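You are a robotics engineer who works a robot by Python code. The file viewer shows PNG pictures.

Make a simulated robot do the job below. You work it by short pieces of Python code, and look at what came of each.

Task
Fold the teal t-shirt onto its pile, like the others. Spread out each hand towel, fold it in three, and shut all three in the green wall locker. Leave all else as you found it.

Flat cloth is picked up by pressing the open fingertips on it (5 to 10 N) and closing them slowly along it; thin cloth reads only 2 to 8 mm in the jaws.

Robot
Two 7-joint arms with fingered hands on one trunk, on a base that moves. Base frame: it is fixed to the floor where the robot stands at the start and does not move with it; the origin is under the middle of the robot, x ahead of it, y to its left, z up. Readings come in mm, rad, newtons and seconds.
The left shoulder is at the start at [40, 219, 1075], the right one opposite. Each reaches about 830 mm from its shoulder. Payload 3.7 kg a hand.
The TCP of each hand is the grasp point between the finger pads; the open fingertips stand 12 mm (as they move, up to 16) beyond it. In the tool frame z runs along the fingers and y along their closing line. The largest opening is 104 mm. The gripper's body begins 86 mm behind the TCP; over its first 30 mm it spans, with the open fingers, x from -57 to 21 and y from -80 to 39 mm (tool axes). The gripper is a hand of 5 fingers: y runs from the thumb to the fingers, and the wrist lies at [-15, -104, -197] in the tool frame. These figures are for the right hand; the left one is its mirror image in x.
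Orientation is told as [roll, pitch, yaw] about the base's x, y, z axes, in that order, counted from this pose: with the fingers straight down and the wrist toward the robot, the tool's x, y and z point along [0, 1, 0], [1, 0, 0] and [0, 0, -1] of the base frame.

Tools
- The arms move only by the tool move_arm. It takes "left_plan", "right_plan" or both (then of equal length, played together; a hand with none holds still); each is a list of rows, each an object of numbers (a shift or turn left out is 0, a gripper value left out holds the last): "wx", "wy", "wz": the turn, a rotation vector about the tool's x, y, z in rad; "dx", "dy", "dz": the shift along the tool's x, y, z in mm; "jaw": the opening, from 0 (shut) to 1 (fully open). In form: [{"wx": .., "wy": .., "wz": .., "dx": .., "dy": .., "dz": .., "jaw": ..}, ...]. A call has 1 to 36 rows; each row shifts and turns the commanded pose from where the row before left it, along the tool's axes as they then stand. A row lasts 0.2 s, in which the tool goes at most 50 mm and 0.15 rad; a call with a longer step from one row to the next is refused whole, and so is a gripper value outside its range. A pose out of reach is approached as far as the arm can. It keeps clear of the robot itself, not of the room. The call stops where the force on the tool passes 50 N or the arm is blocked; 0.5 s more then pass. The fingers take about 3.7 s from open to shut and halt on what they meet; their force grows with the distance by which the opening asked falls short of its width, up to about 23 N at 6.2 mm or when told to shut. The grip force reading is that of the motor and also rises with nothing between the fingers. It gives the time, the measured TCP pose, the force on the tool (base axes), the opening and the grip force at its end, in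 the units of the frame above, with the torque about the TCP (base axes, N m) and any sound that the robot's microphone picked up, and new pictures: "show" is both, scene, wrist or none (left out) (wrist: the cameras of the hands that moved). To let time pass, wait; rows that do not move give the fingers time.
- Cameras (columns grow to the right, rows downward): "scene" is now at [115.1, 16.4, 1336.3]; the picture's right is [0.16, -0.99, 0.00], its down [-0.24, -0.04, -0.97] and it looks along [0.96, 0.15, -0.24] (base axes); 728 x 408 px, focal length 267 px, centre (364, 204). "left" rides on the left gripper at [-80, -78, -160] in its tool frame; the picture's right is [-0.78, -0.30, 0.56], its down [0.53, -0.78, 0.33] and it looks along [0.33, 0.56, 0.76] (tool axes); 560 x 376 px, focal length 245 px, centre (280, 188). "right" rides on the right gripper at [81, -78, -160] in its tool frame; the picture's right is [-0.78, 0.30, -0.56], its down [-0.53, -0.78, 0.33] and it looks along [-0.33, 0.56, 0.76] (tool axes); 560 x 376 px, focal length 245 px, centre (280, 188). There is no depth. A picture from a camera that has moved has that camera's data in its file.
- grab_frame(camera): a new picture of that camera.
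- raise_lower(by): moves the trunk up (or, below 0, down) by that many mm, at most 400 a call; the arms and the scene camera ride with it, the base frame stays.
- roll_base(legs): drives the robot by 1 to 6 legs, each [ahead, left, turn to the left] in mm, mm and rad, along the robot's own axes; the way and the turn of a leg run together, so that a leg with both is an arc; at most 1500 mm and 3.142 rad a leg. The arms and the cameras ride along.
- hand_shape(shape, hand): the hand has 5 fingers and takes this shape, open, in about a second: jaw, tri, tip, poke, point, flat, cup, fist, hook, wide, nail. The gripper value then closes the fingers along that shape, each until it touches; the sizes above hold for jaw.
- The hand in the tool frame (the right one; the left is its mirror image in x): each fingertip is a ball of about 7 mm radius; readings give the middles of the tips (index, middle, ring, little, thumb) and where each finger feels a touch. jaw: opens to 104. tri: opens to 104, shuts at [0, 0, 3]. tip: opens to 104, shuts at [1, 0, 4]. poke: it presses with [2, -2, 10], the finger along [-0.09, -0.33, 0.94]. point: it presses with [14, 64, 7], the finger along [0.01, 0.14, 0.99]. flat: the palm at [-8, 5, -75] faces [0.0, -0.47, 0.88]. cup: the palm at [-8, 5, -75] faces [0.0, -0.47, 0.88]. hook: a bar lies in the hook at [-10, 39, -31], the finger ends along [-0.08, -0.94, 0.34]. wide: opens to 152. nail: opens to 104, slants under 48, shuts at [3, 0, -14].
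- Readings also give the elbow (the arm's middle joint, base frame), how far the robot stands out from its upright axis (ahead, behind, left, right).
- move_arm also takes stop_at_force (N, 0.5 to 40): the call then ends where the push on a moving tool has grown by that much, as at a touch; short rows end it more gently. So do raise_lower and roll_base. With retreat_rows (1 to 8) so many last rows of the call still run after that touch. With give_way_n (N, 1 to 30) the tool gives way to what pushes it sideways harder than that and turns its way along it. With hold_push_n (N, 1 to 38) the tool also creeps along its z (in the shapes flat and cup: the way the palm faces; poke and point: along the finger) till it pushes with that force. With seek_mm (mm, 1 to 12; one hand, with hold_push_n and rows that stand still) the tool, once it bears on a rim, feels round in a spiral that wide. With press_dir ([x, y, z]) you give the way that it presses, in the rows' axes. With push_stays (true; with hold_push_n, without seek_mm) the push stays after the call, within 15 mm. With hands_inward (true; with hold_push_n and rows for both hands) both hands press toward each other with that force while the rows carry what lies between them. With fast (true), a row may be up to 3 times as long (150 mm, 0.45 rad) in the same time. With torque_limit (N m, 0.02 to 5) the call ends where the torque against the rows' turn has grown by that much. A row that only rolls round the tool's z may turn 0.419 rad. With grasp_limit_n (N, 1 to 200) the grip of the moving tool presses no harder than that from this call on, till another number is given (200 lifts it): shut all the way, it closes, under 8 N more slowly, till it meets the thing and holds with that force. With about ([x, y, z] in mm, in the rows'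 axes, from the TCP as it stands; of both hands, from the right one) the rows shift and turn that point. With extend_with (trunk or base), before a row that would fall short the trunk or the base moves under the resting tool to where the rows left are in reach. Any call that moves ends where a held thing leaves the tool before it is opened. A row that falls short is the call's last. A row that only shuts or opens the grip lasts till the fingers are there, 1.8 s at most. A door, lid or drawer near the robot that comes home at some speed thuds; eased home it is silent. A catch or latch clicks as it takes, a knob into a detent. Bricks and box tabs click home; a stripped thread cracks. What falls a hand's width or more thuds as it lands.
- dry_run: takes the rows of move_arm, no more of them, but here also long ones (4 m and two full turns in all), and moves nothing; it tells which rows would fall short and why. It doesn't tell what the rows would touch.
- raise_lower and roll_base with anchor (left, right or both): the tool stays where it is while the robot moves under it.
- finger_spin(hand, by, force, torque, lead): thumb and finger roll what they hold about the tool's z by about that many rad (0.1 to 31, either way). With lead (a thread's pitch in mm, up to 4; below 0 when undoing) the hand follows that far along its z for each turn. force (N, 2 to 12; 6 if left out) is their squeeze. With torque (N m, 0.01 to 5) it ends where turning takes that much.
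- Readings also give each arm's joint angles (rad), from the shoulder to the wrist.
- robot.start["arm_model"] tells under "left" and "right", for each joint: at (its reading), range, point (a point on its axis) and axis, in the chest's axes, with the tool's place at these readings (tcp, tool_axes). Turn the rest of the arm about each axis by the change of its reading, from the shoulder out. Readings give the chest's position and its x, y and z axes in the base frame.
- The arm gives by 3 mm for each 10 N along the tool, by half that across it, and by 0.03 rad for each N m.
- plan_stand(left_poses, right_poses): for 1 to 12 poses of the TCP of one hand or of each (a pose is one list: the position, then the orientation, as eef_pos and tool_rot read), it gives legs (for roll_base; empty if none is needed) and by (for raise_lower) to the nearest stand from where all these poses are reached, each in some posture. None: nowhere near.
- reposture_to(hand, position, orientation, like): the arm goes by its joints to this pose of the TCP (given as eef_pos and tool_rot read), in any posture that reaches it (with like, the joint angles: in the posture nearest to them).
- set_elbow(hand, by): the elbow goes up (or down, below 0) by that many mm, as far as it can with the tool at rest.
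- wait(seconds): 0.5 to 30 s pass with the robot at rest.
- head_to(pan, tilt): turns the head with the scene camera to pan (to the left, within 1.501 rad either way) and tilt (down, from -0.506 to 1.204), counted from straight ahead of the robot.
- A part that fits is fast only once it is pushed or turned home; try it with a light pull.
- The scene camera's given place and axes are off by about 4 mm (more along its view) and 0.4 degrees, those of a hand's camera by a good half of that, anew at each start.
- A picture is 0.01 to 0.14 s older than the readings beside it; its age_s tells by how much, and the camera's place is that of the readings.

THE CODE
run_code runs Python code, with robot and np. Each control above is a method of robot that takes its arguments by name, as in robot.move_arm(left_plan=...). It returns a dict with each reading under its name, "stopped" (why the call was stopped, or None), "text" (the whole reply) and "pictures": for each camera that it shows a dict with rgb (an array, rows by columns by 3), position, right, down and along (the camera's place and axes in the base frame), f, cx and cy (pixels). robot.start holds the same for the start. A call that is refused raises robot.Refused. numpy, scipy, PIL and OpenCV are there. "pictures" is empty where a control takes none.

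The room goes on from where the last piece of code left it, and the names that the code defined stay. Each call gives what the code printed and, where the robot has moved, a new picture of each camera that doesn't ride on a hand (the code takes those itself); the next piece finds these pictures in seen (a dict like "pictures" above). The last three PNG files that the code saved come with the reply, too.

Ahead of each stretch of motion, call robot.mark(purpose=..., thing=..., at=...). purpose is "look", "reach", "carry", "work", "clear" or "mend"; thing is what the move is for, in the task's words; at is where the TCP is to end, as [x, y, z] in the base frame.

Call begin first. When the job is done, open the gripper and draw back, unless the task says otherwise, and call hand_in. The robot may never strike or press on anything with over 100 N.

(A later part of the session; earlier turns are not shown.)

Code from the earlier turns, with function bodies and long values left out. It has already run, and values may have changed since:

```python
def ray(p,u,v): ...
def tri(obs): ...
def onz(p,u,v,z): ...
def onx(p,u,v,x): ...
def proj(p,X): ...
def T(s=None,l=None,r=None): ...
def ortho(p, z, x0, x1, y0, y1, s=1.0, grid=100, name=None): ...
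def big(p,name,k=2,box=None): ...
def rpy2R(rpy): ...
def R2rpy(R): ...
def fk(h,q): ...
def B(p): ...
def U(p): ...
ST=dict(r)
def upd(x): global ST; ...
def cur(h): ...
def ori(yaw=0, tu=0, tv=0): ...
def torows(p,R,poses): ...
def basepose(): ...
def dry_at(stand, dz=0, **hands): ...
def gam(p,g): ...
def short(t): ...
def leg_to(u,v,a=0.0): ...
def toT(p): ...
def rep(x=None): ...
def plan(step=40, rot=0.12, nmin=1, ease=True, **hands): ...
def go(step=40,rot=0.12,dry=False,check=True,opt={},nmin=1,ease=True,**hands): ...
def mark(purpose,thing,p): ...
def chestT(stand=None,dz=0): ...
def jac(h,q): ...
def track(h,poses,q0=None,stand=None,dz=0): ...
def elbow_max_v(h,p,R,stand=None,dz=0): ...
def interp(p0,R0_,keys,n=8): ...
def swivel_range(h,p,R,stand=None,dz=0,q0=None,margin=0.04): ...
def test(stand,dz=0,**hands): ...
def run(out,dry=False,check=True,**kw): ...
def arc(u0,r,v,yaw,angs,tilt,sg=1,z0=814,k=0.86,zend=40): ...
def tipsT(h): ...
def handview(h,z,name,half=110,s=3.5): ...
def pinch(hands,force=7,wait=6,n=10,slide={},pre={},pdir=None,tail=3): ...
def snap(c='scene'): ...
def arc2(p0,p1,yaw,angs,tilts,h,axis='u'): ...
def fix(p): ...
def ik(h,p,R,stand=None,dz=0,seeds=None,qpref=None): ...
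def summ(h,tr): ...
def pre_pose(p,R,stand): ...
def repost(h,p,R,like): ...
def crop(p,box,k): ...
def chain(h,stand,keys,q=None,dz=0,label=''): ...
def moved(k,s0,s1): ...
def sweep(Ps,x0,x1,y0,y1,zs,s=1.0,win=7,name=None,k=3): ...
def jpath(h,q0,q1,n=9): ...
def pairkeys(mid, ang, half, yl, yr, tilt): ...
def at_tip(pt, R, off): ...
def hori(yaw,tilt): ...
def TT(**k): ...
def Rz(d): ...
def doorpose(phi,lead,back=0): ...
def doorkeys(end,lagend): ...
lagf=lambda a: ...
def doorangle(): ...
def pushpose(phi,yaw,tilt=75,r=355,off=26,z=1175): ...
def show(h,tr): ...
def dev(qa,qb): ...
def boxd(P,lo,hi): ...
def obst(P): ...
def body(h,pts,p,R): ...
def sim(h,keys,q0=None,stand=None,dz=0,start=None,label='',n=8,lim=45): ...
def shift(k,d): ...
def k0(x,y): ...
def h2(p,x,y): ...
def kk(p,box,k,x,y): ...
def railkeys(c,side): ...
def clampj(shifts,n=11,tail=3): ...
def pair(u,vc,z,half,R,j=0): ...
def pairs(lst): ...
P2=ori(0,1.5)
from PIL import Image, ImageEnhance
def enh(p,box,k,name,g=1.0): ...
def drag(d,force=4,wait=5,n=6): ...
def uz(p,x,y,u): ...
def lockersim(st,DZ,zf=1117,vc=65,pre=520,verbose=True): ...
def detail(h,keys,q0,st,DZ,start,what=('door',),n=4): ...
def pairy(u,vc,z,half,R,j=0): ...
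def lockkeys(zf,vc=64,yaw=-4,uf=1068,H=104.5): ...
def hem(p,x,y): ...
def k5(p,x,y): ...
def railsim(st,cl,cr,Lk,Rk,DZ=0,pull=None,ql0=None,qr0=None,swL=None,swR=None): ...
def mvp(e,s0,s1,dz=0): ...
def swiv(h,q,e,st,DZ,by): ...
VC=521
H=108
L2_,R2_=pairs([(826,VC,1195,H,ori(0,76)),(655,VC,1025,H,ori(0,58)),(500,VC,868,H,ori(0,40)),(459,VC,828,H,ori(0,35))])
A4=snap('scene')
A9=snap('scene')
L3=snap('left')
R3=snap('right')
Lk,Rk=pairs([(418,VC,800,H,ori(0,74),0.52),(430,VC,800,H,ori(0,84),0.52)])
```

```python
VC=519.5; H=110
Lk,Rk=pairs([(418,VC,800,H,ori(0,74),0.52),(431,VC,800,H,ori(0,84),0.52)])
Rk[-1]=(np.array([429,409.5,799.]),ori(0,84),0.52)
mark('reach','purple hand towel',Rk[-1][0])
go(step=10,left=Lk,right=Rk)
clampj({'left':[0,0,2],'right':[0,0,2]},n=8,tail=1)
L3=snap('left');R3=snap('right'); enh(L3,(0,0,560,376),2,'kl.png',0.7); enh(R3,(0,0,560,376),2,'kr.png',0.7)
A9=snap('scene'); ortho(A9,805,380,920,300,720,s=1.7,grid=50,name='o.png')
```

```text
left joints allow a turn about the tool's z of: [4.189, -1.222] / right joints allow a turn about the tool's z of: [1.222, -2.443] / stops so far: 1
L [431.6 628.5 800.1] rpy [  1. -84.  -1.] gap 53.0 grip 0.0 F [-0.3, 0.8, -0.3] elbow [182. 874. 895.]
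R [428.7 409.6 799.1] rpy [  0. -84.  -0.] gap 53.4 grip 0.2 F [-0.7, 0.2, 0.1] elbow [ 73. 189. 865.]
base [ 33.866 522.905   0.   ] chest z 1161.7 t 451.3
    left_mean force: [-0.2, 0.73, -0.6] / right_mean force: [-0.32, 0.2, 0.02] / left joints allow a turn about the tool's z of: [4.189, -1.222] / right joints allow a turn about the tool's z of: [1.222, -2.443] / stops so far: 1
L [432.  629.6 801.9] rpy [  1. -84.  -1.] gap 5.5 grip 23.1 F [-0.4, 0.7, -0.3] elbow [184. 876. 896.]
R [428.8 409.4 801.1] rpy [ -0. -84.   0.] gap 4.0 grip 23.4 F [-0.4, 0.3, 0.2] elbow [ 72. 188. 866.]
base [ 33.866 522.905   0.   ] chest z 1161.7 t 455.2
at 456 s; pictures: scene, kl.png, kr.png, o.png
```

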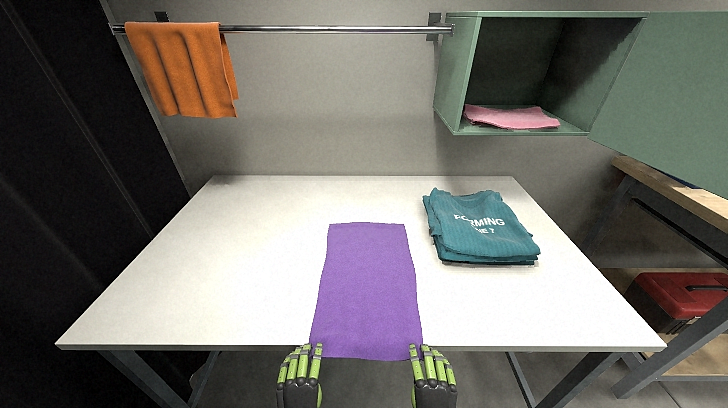

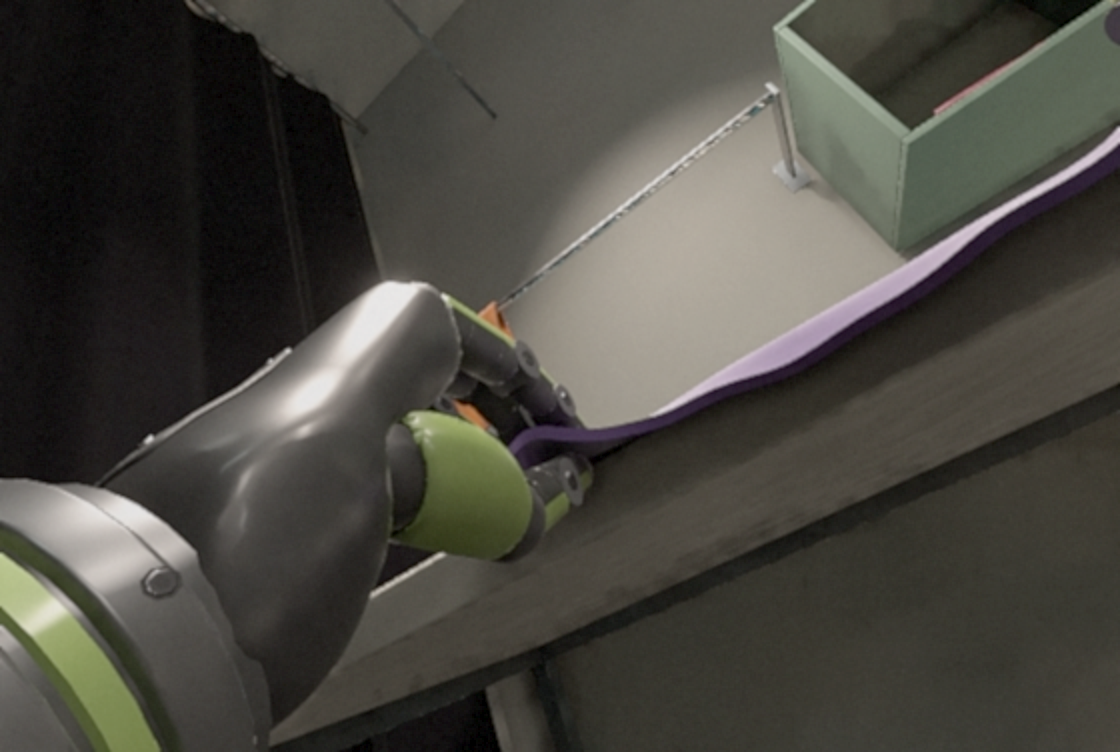

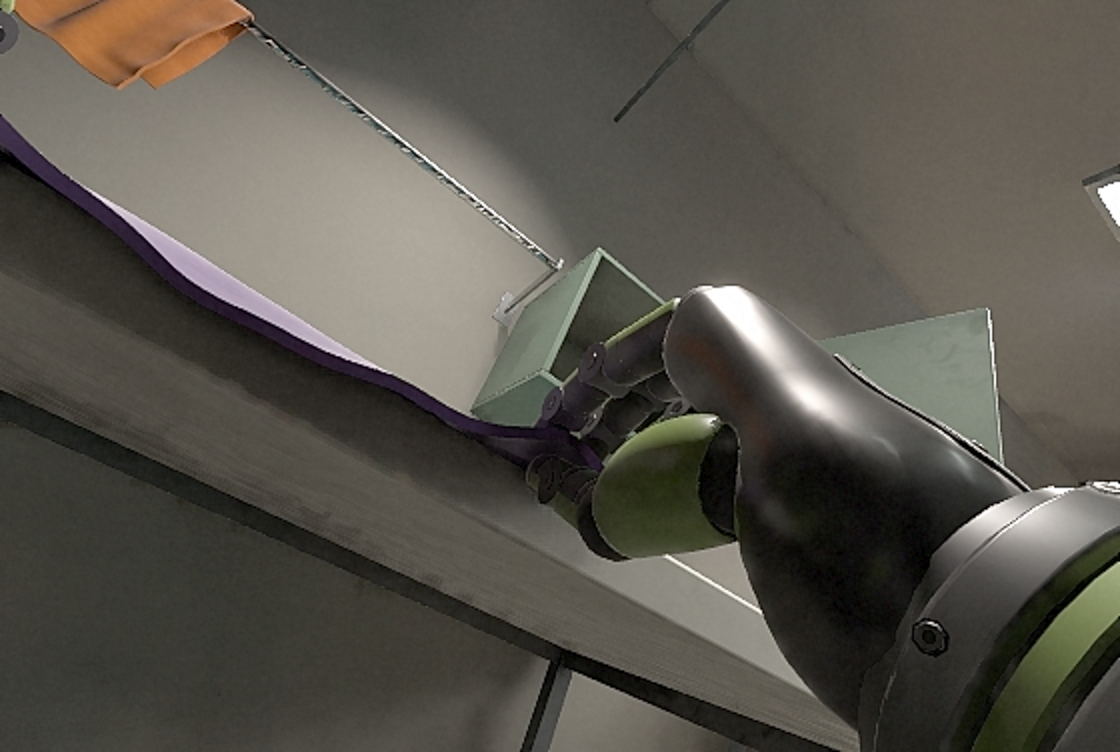

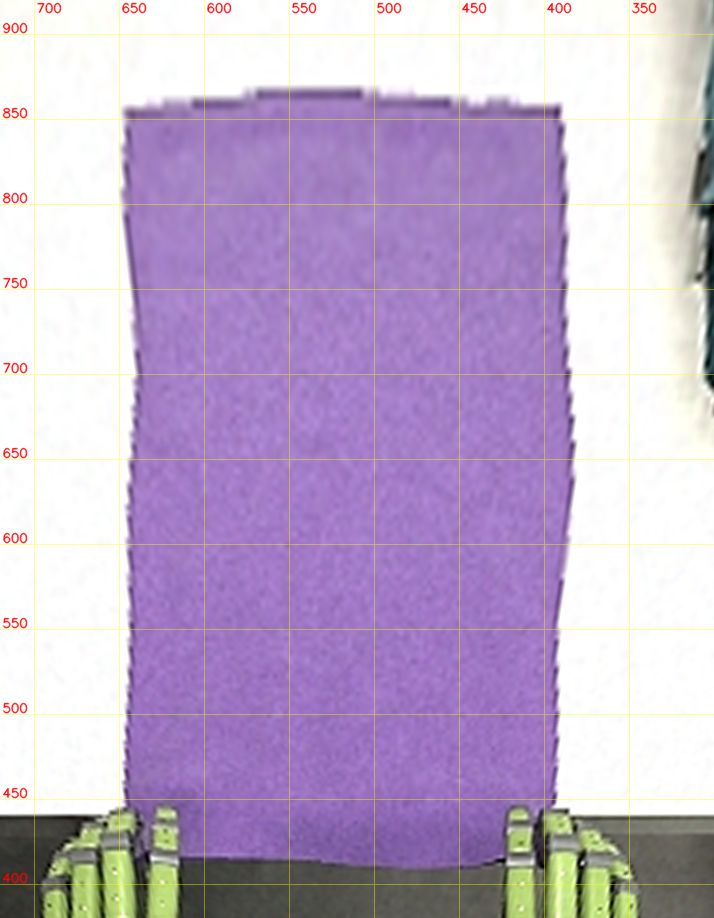

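```python
Lk,Rk=pairs([(430,VC,825,H,ori(0,76)),(442,VC,870,H,ori(0,60)),(470,VC,932,H,ori(0,45))])
sim('left',Lk); sim('right',Rk)
mark('work','purple hand towel',[342,410,932])
go(step=20,left=Lk,right=Rk)
rep(robot.roll_base(legs=[leg_to(-96,522,0.0)]))
A9=snap('scene'); ortho(A9,805,380,920,300,720,s=1.7,grid=50,name='o.png')
```

```text
left err 0.0 margins [1.55 0.91 0.89 0.13 1.19 0.27 0.87] q_end [ 0.65  0.71 -1.38  2.38 -0.64 -1.55  1.4 ] elbow end [231. 935. 964.] max v 937.0 min z 898.0
       near: {}
   right err 0.001 margins [0.97 0.83 1.57 0.12 0.74 0.68 0.73] q_end [ 0.04  0.44 -0.72  2.39 -0.71 -1.14  0.91] elbow end [100. 181. 870.] max v 187.0 min z 867.0
       near: {}
    left joints allow a turn about the tool's z of: [4.712, -1.396] / right joints allow a turn about the tool's z of: [0.873, -5.76] / stops so far: 1
L [469.9 629.4 932.5] rpy [ -0. -45.   0.] gap 1.3 grip 22.9 F [-0.1, 0.6, -0.4] elbow [226. 933. 962.]
R [470.6 409.9 932.2] rpy [  0. -45.  -0.] gap 1.7 grip 23.3 F [-0.4, 0.6, -0.2] elbow [ 96. 186. 869.]
base [ 33.866 522.905   0.   ] chest z 1162.8 t 458.6
    stops so far: 1
L [338.7 628.6 932.5] rpy [ -0. -45.   0.] gap 1.3 grip 22.6 F [0.0, 0.8, -0.3] elbow [ 95. 932. 961.]
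R [339.6 408.8 932. ] rpy [  0. -45.   0.] gap 1.7 grip 22.5 F [-0.4, 0.5, -0.1] elbow [-34. 184. 869.]
base [-97.836 519.875   0.   ] chest z 1162.8 t 460.4
at 461 s; pictures: scene, o.png
```

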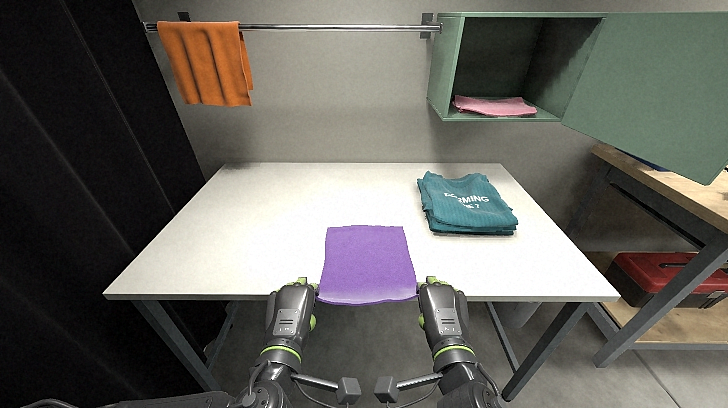

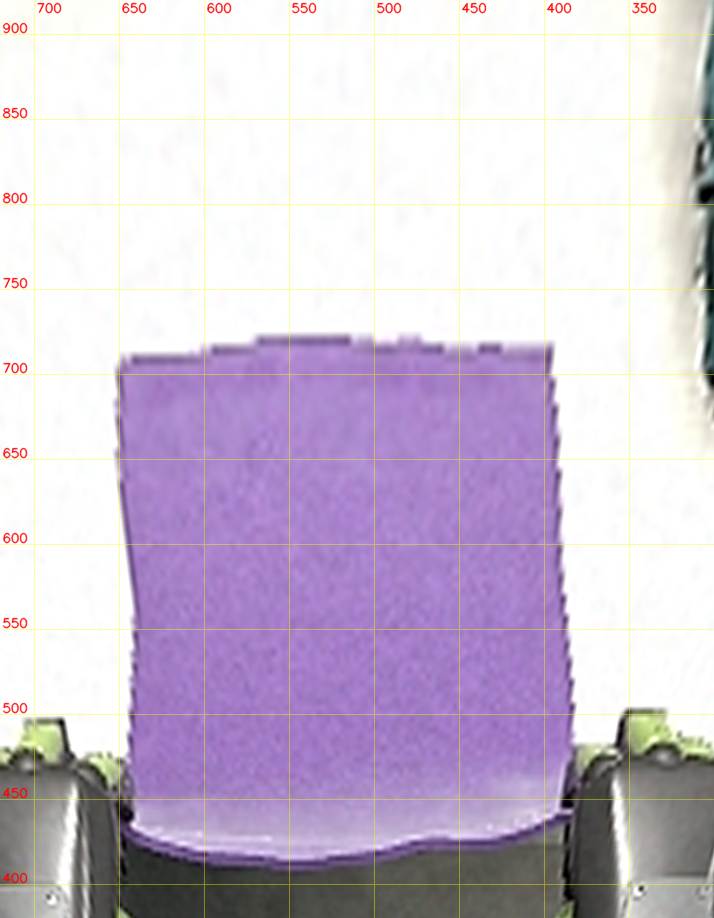

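```python
VC=519; H=113.5
Lk,Rk=pairs([(395,VC,945,H,ori(0,32)),(440,VC,922,H,ori(0,18)),(484,VC,872,H,ori(0,3)),(522,VC,831,H,ori(0,-10))])
sim('left',Lk); sim('right',Rk)
mark('work','purple hand towel',Rk[-1][0])
go(step=16,left=Lk,right=Rk)
A9=snap('scene'); ortho(A9,809,380,780,300,720,s=2,grid=50,name='o.png')
L3=snap('left');R3=snap('right'); enh(L3,(0,0,560,376),2,'kl.png',0.7); enh(R3,(0,0,560,376),2,'kr.png',0.7)
```

```text
left err 0.002 margins [1.8  0.72 1.23 0.14 2.15 0.47 1.62] q_end [ 1.08  0.32 -1.08  1.16  0.71 -1.3   0.73] elbow end [ 218.  822. 1029.] max v 933.0 min z 966.0
       near: {'table': (39, 'fing')}
   right err 0.002 margins [1.21 0.5  1.87 0.14 2.21 0.49 2.14] q_end [ 0.85  0.09 -0.49  1.16  0.26 -1.46  0.41] elbow end [192. 281. 967.] max v 281.0 min z 869.0
       near: {'table': (39, 'fing')}
    left joints allow a turn about the tool's z of: [1.222, -1.047] / right joints allow a turn about the tool's z of: [1.222, -1.222] / stops so far: 1
L [522.5 631.3 830.9] rpy [-0. 10. -0.] gap 1.3 grip 22.9 F [0.0, -1.6, -0.1] elbow [ 217.  824. 1025.]
R [523.  405.7 830.4] rpy [ 0. 10.  0.] gap 1.7 grip 23.0 F [-0.4, 2.7, -0.2] elbow [197. 262. 974.]
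base [-97.832 519.975   0.   ] chest z 1162.4 t 464.5
at 464 s; pictures: scene, o.png, kl.png, kr.png
```

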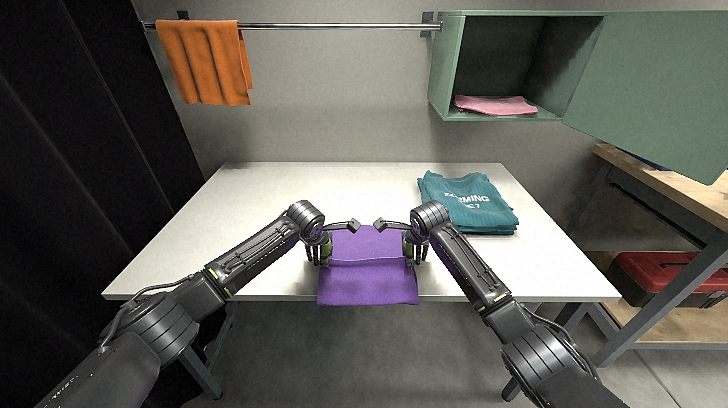

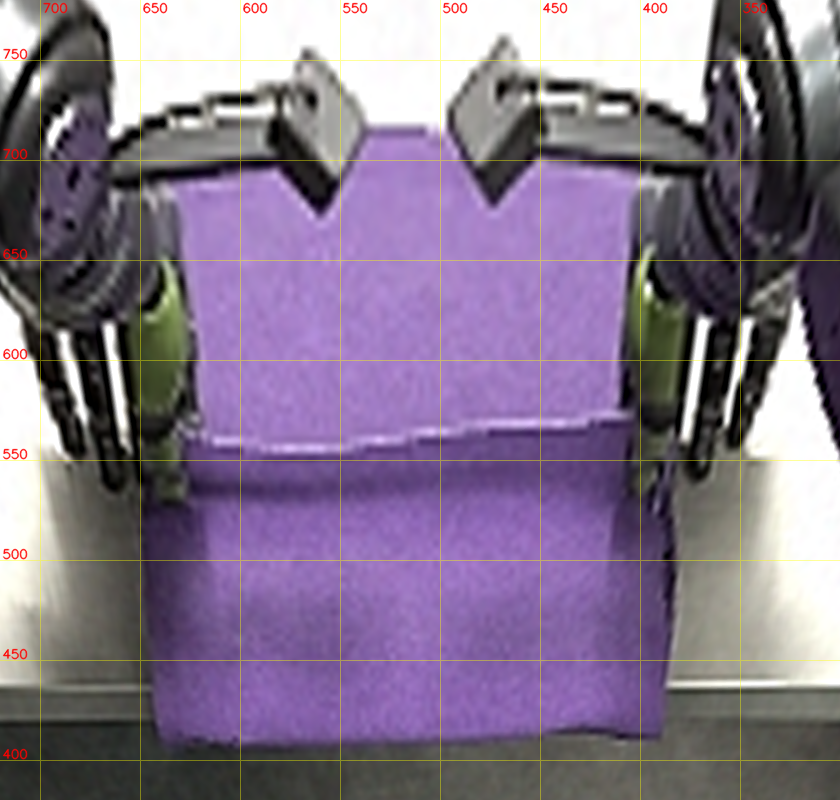

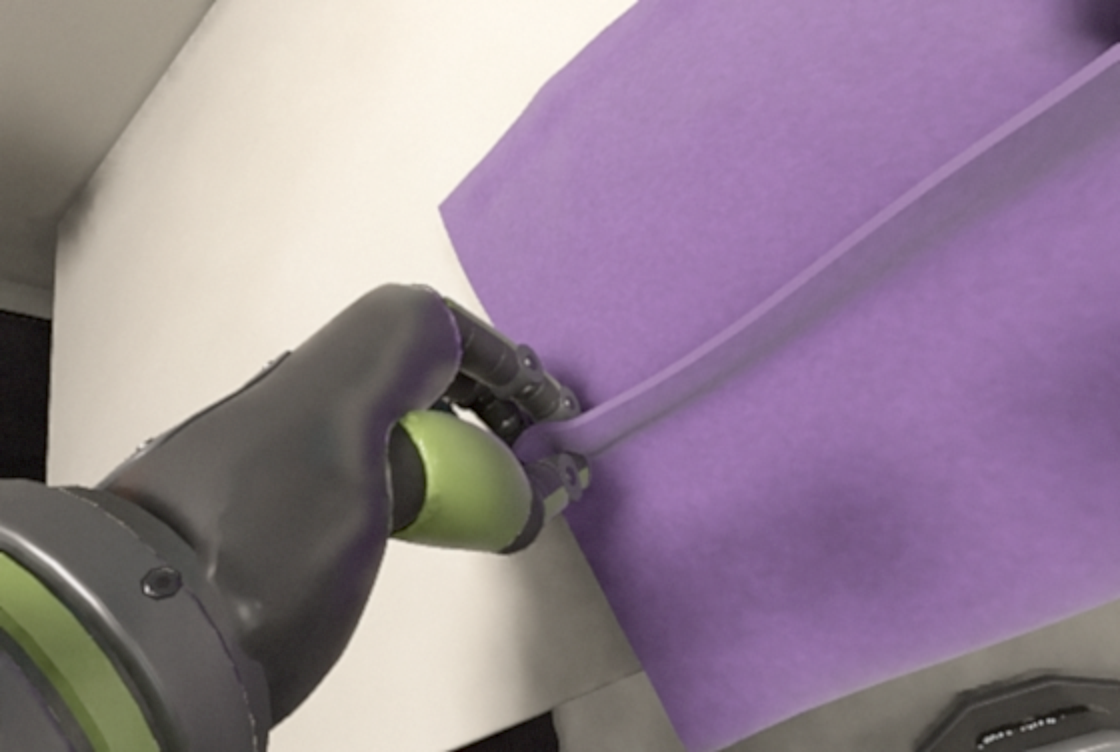

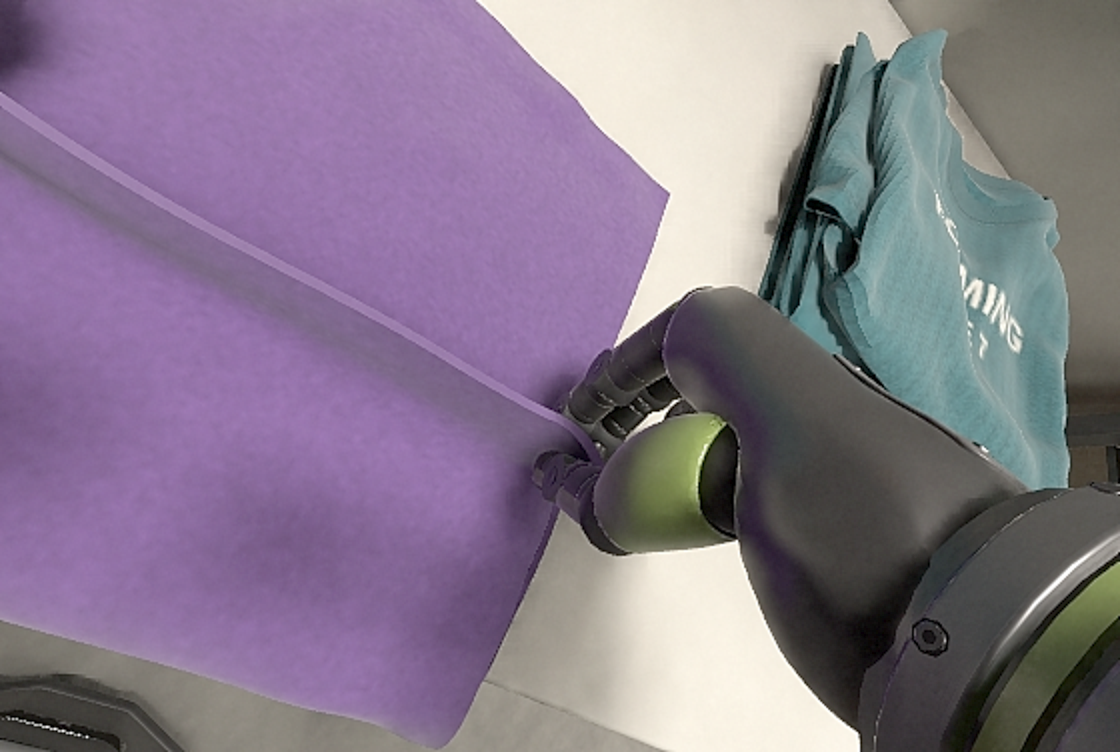

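```python
H=112
Lk,Rk=pairs([(531,VC,832,H,ori(0,-10),0.15),(542,VC,836,H,ori(0,-8),0.32)])
mark('clear','purple hand towel',Rk[-1][0])
go(step=6,nmin=6,ease=False,left=Lk,right=Rk)
A9=snap('scene'); ortho(A9,809,380,780,300,720,s=2,grid=50,name='o1.png')
VC=517; H=107
Lk,Rk=pairs([(536,VC+1,856,110,ori(0,-5),0.42),(470,VC,856,H,ori(0,0),0.58),(435,VC,827,H,P2,0.62)])
mark('reach','purple hand towel',[429,410,802])
go(step=20,left=Lk,right=Rk)
A9=snap('scene'); ortho(A9,809,380,780,300,720,s=2,grid=50,name='o.png')
handview('left',806,'hl.png'); handview('right',806,'hr.png')
```

```text
left joints allow a turn about the tool's z of: [1.047, -1.047] / right joints allow a turn about the tool's z of: [1.047, -1.047] / stops so far: 1
L [541.2 631.8 836.9] rpy [0. 8. 0.] gap 33.2 grip 0.1 F [-0.3, 0.9, -0.2] elbow [ 222.  814. 1031.]
R [541.9 406.8 835.5] rpy [-0.  8. -0.] gap 33.4 grip 0.0 F [-0.7, 0.4, 0.1] elbow [204. 269. 983.]
base [-97.832 519.975   0.   ] chest z 1162.4 t 466.8
    left joints allow a turn about the tool's z of: [2.793, -2.618] / right joints allow a turn about the tool's z of: [1.222, -2.793] / stops so far: 1
L [434.5 625.2 826.5] rpy [ 0. -1. -0.] gap 63.6 grip 0.0 F [-0.1, 0.7, -0.1] elbow [166. 886. 991.]
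R [434.1 409.3 827.8] rpy [ 0. -1.  0.] gap 63.1 grip 0.1 F [-0.4, 0.8, -0.2] elbow [118. 216. 911.]
base [-97.832 519.975   0.   ] chest z 1162.6 t 468.9
at 469 s; pictures: scene, o.png, hl.png, hr.png
```

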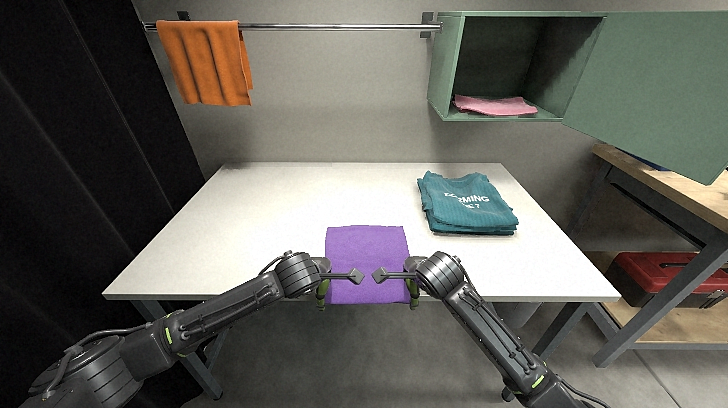

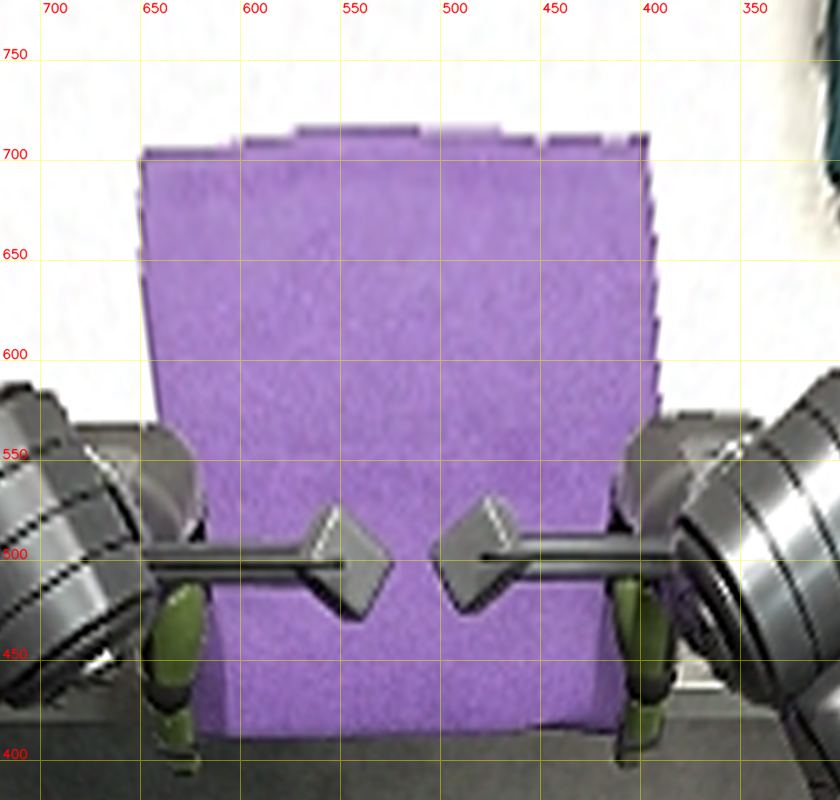

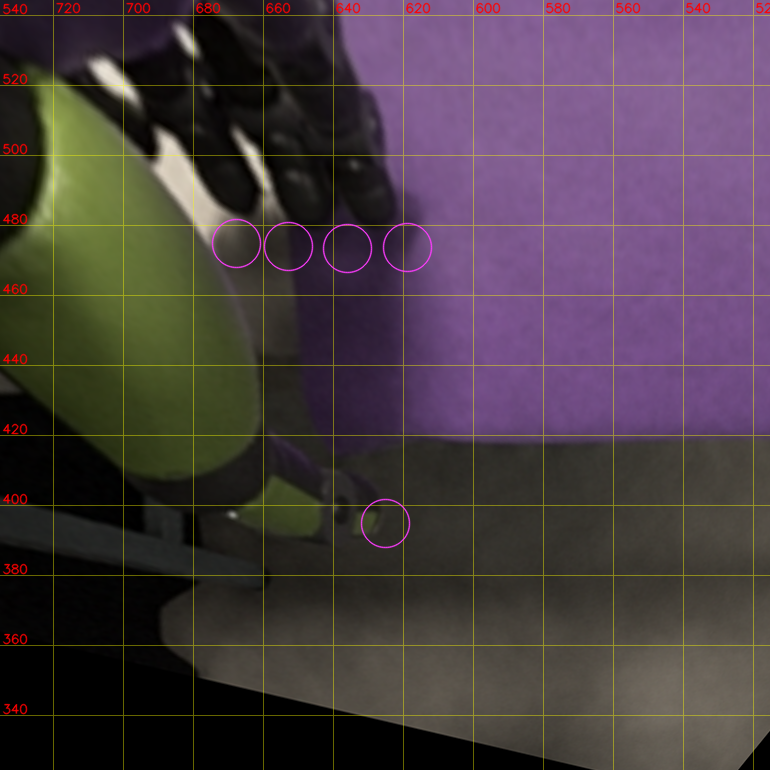

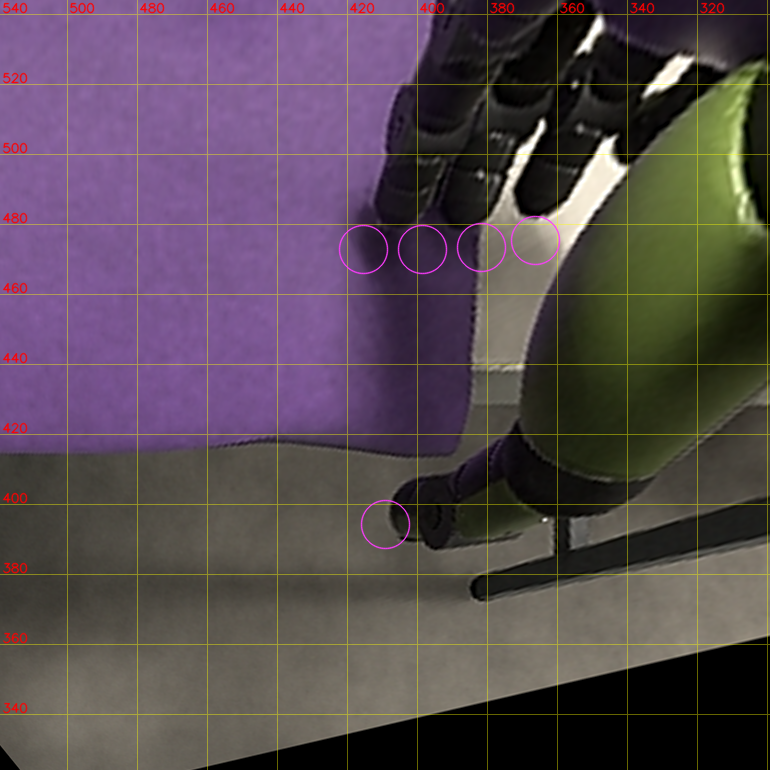

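```python
drag({'left':[-7,0,0],'right':[-7,0,0]},force=3,wait=4,n=2)
VC=516.5; H=108
Lk,Rk=pairs([(410,VC,828,H,ori(0,20),0.62),(402,VC,812,H,ori(0,50),0.62),(413,VC,803,H,ori(0,72),0.6),(431,VC,801,H,ori(0,82),0.54)])
Rk[-1]=(np.array([428,VC-H,800.]),ori(0,82),0.54)
sim('left',Lk); sim('right',Rk)
go(step=16,left=Lk,right=Rk)
L3=snap('left');R3=snap('right'); enh(L3,(0,0,560,376),2,'kl.png',0.7); enh(R3,(0,0,560,376),2,'kr.png',0.7)
A9=snap('scene'); ortho(A9,809,380,780,300,720,s=2,grid=50,name='o.png')
```

```text
left joints allow a turn about the tool's z of: [2.967, -2.269] / right joints allow a turn about the tool's z of: [1.222, -3.491] / stops so far: 1
L [428.  624.5 819.6] rpy [ 0. -1. -0.] gap 64.2 grip 0.0 F [0.3, 1.0, 1.1] elbow [162. 887. 987.]
R [427.2 410.4 819.9] rpy [ 0. -1.  0.] gap 63.1 grip 0.0 F [-0.4, 0.5, 0.3] elbow [111. 214. 907.]
base [-97.732 519.971   0.   ] chest z 1162.6 t 470.6
   left err 0.002 margins [1.61 0.77 1.12 0.53 1.24 0.55 0.67] q_end [ 0.5   0.37 -1.44  1.18 -1.63 -1.46  2.33] elbow end [ 89. 836. 899.] max v 911.0 min z 899.0
       near: {'table': (41, 'fing')}
   right err 0.002 margins [1.15 0.68 1.66 0.52 0.78 0.55 0.57] q_end [ 0.21  0.28 -0.9   1.2  -2.08 -1.17  2.43] elbow end [ 20. 228. 864.] max v 228.0 min z 860.0
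       near: {'table': (41, 'fing')}
    left joints allow a turn about the tool's z of: [4.887, -1.222] / right joints allow a turn about the tool's z of: [1.222, -2.443] / stops so far: 1
L [430.8 624.6 801.1] rpy [ -0. -82.  -0.] gap 55.7 grip 0.2 F [-0.2, 0.9, -0.7] elbow [ 88. 837. 898.]
R [428.1 407.7 800.4] rpy [ -2. -82.   2.] gap 55.7 grip 0.0 F [-0.4, 0.1, -0.1] elbow [ 21. 225. 865.]
base [-97.832 519.975   0.   ] chest z 1163.3 t 473.8
at 474 s; pictures: scene, kl.png, kr.png, o.png
```

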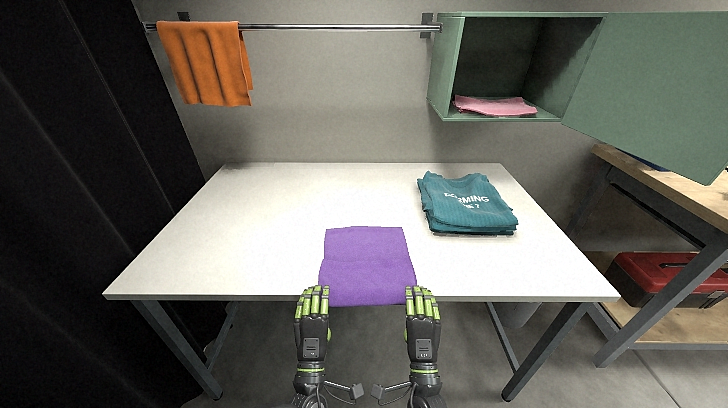

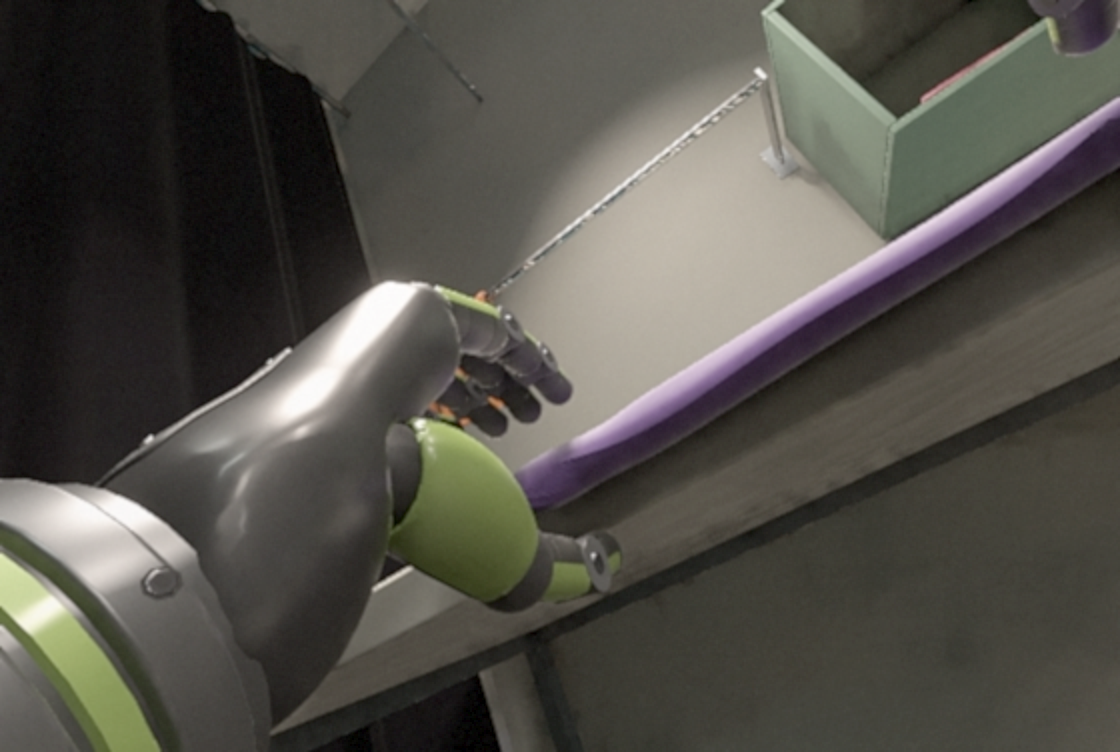

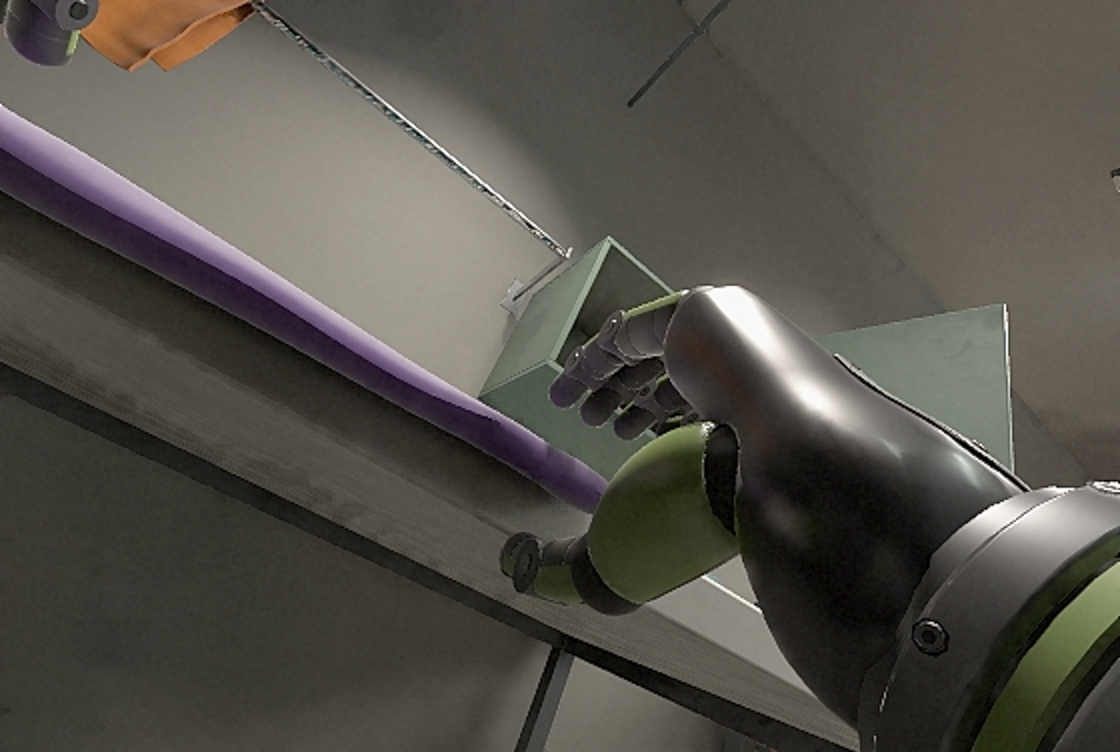

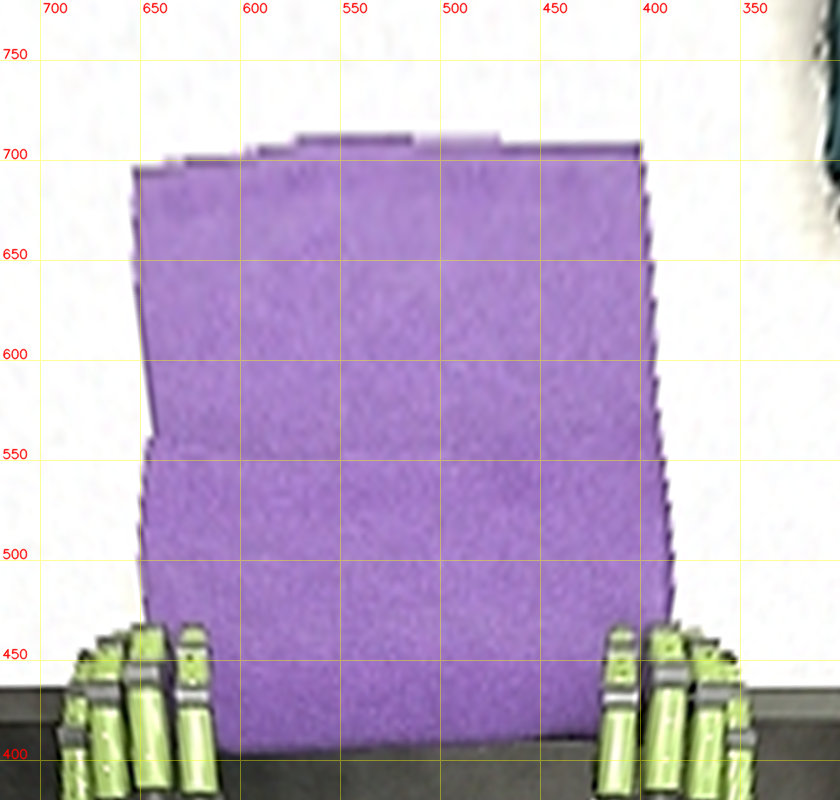

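```python
clampj({'left':[0,0,3],'right':[0,0,3]},n=8,tail=1)
assert min(ST['left_finger_gap'],ST['right_finger_gap'])>4
Lk,Rk=pairs([(418,VC,835,H,ori(0,74)),(382,VC,888,H,ori(0,58)),(336,VC,926,H,ori(0,47))])
sim('left',Lk); sim('right',Rk)
mark('work','purple hand towel',[516,410,838])
go(step=16,left=Lk,right=Rk)
A9=snap('scene'); ortho(A9,805,380,780,300,720,s=2,grid=50,name='o.png')
L3=snap('left');R3=snap('right'); enh({'rgb':np.hstack([L3['rgb'],R3['rgb']])},(0,0,1120,376),1,'kl.png',0.7)
```

```text
left_mean force: [-0.05, 0.9, 0.05] / right_mean force: [-0.82, 0.64, -0.38] / left joints allow a turn about the tool's z of: [4.887, -1.222] / right joints allow a turn about the tool's z of: [1.222, -2.443] / stops so far: 1
L [430.7 624.3 804.4] rpy [  0. -82.  -0.] gap 9.1 grip 22.6 F [0.2, 0.7, 0.9] elbow [ 88. 839. 899.]
R [427.9 408.  803.6] rpy [ -2. -82.   2.] gap 6.8 grip 22.8 F [-0.9, 0.7, 0.1] elbow [ 20. 223. 865.]
base [-97.832 519.975   0.   ] chest z 1163.3 t 477.2
   left err 0.002 margins [1.62 0.8  1.13 0.16 1.25 0.55 0.7 ] q_end [ 0.48  0.68 -1.26  2.35 -0.76 -1.46  1.35] elbow end [ 68. 925. 939.] max v 925.0 min z 901.0
       near: {}
   right err 0.001 margins [1.09 0.71 1.66 0.15 0.81 0.87 0.62] q_end [-0.05  0.4  -0.68  2.36 -0.79 -1.03  0.92] elbow end [-56. 191. 866.] max v 221.0 min z 862.0
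       near: {}
    left joints allow a turn about the tool's z of: [4.887, -1.571] / right joints allow a turn about the tool's z of: [0.873, -5.585] / stops so far: 1
L [336.8 624.6 925.8] rpy [ -0. -47.   0.] gap 2.9 grip 22.5 F [-0.1, 0.6, -0.5] elbow [ 69. 924. 938.]
R [336.5 407.9 925.9] rpy [  0. -47.  -0.] gap 3.6 grip 23.6 F [-0.6, 0.7, -0.5] elbow [-60. 193. 865.]
base [-97.832 519.975   0.   ] chest z 1163.2 t 480.6
at 481 s; pictures: scene, o.png, kl.png
```

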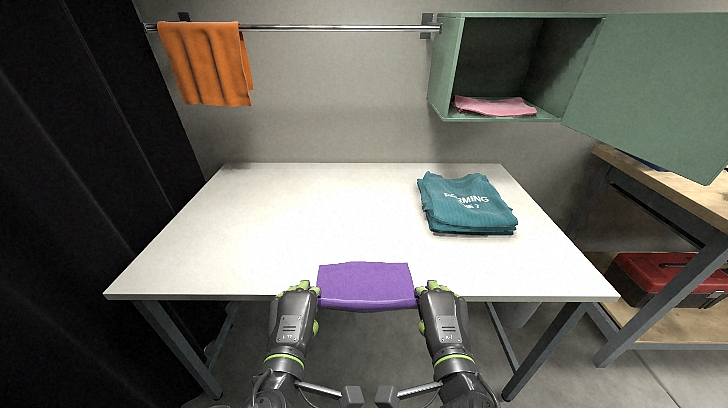

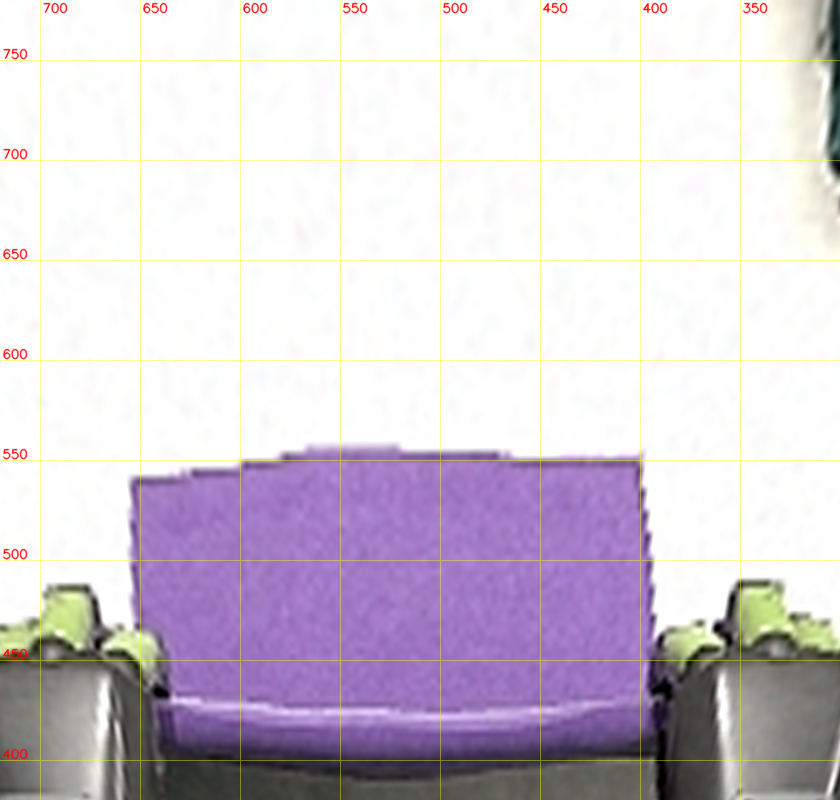

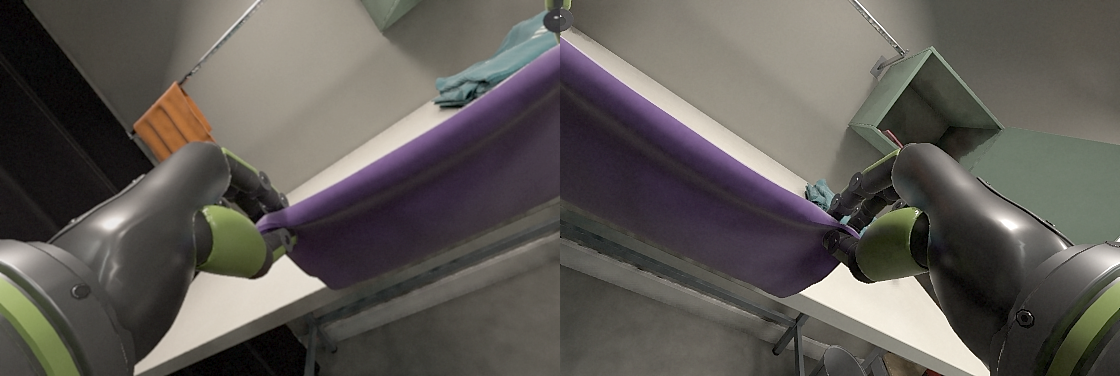

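```python
import inspect
rep()
P=snap('scene'); Image.fromarray(P['rgb']).resize((1456,816),Image.LANCZOS).save('a.png')
ortho(P,806,380,700,330,730,s=2.2,grid=20,name='b.png')
L=snap('left');R_=snap('right')
Image.fromarray(np.hstack([L['rgb'],R_['rgb']])).resize((1680,564),Image.LANCZOS).save('c.png')
```

```text
L [336.8 624.6 925.8] rpy [ -0. -47.   0.] gap 2.9 grip 22.5 F [-0.1, 0.6, -0.5] elbow [ 69. 924. 938.]
R [336.5 407.9 925.9] rpy [  0. -47.  -0.] gap 3.6 grip 23.6 F [-0.6, 0.7, -0.5] elbow [-60. 193. 865.]
base [-97.832 519.975   0.   ] chest z 1163.2 t 480.6
at 481 s; pictures: a.png, b.png, c.png
```

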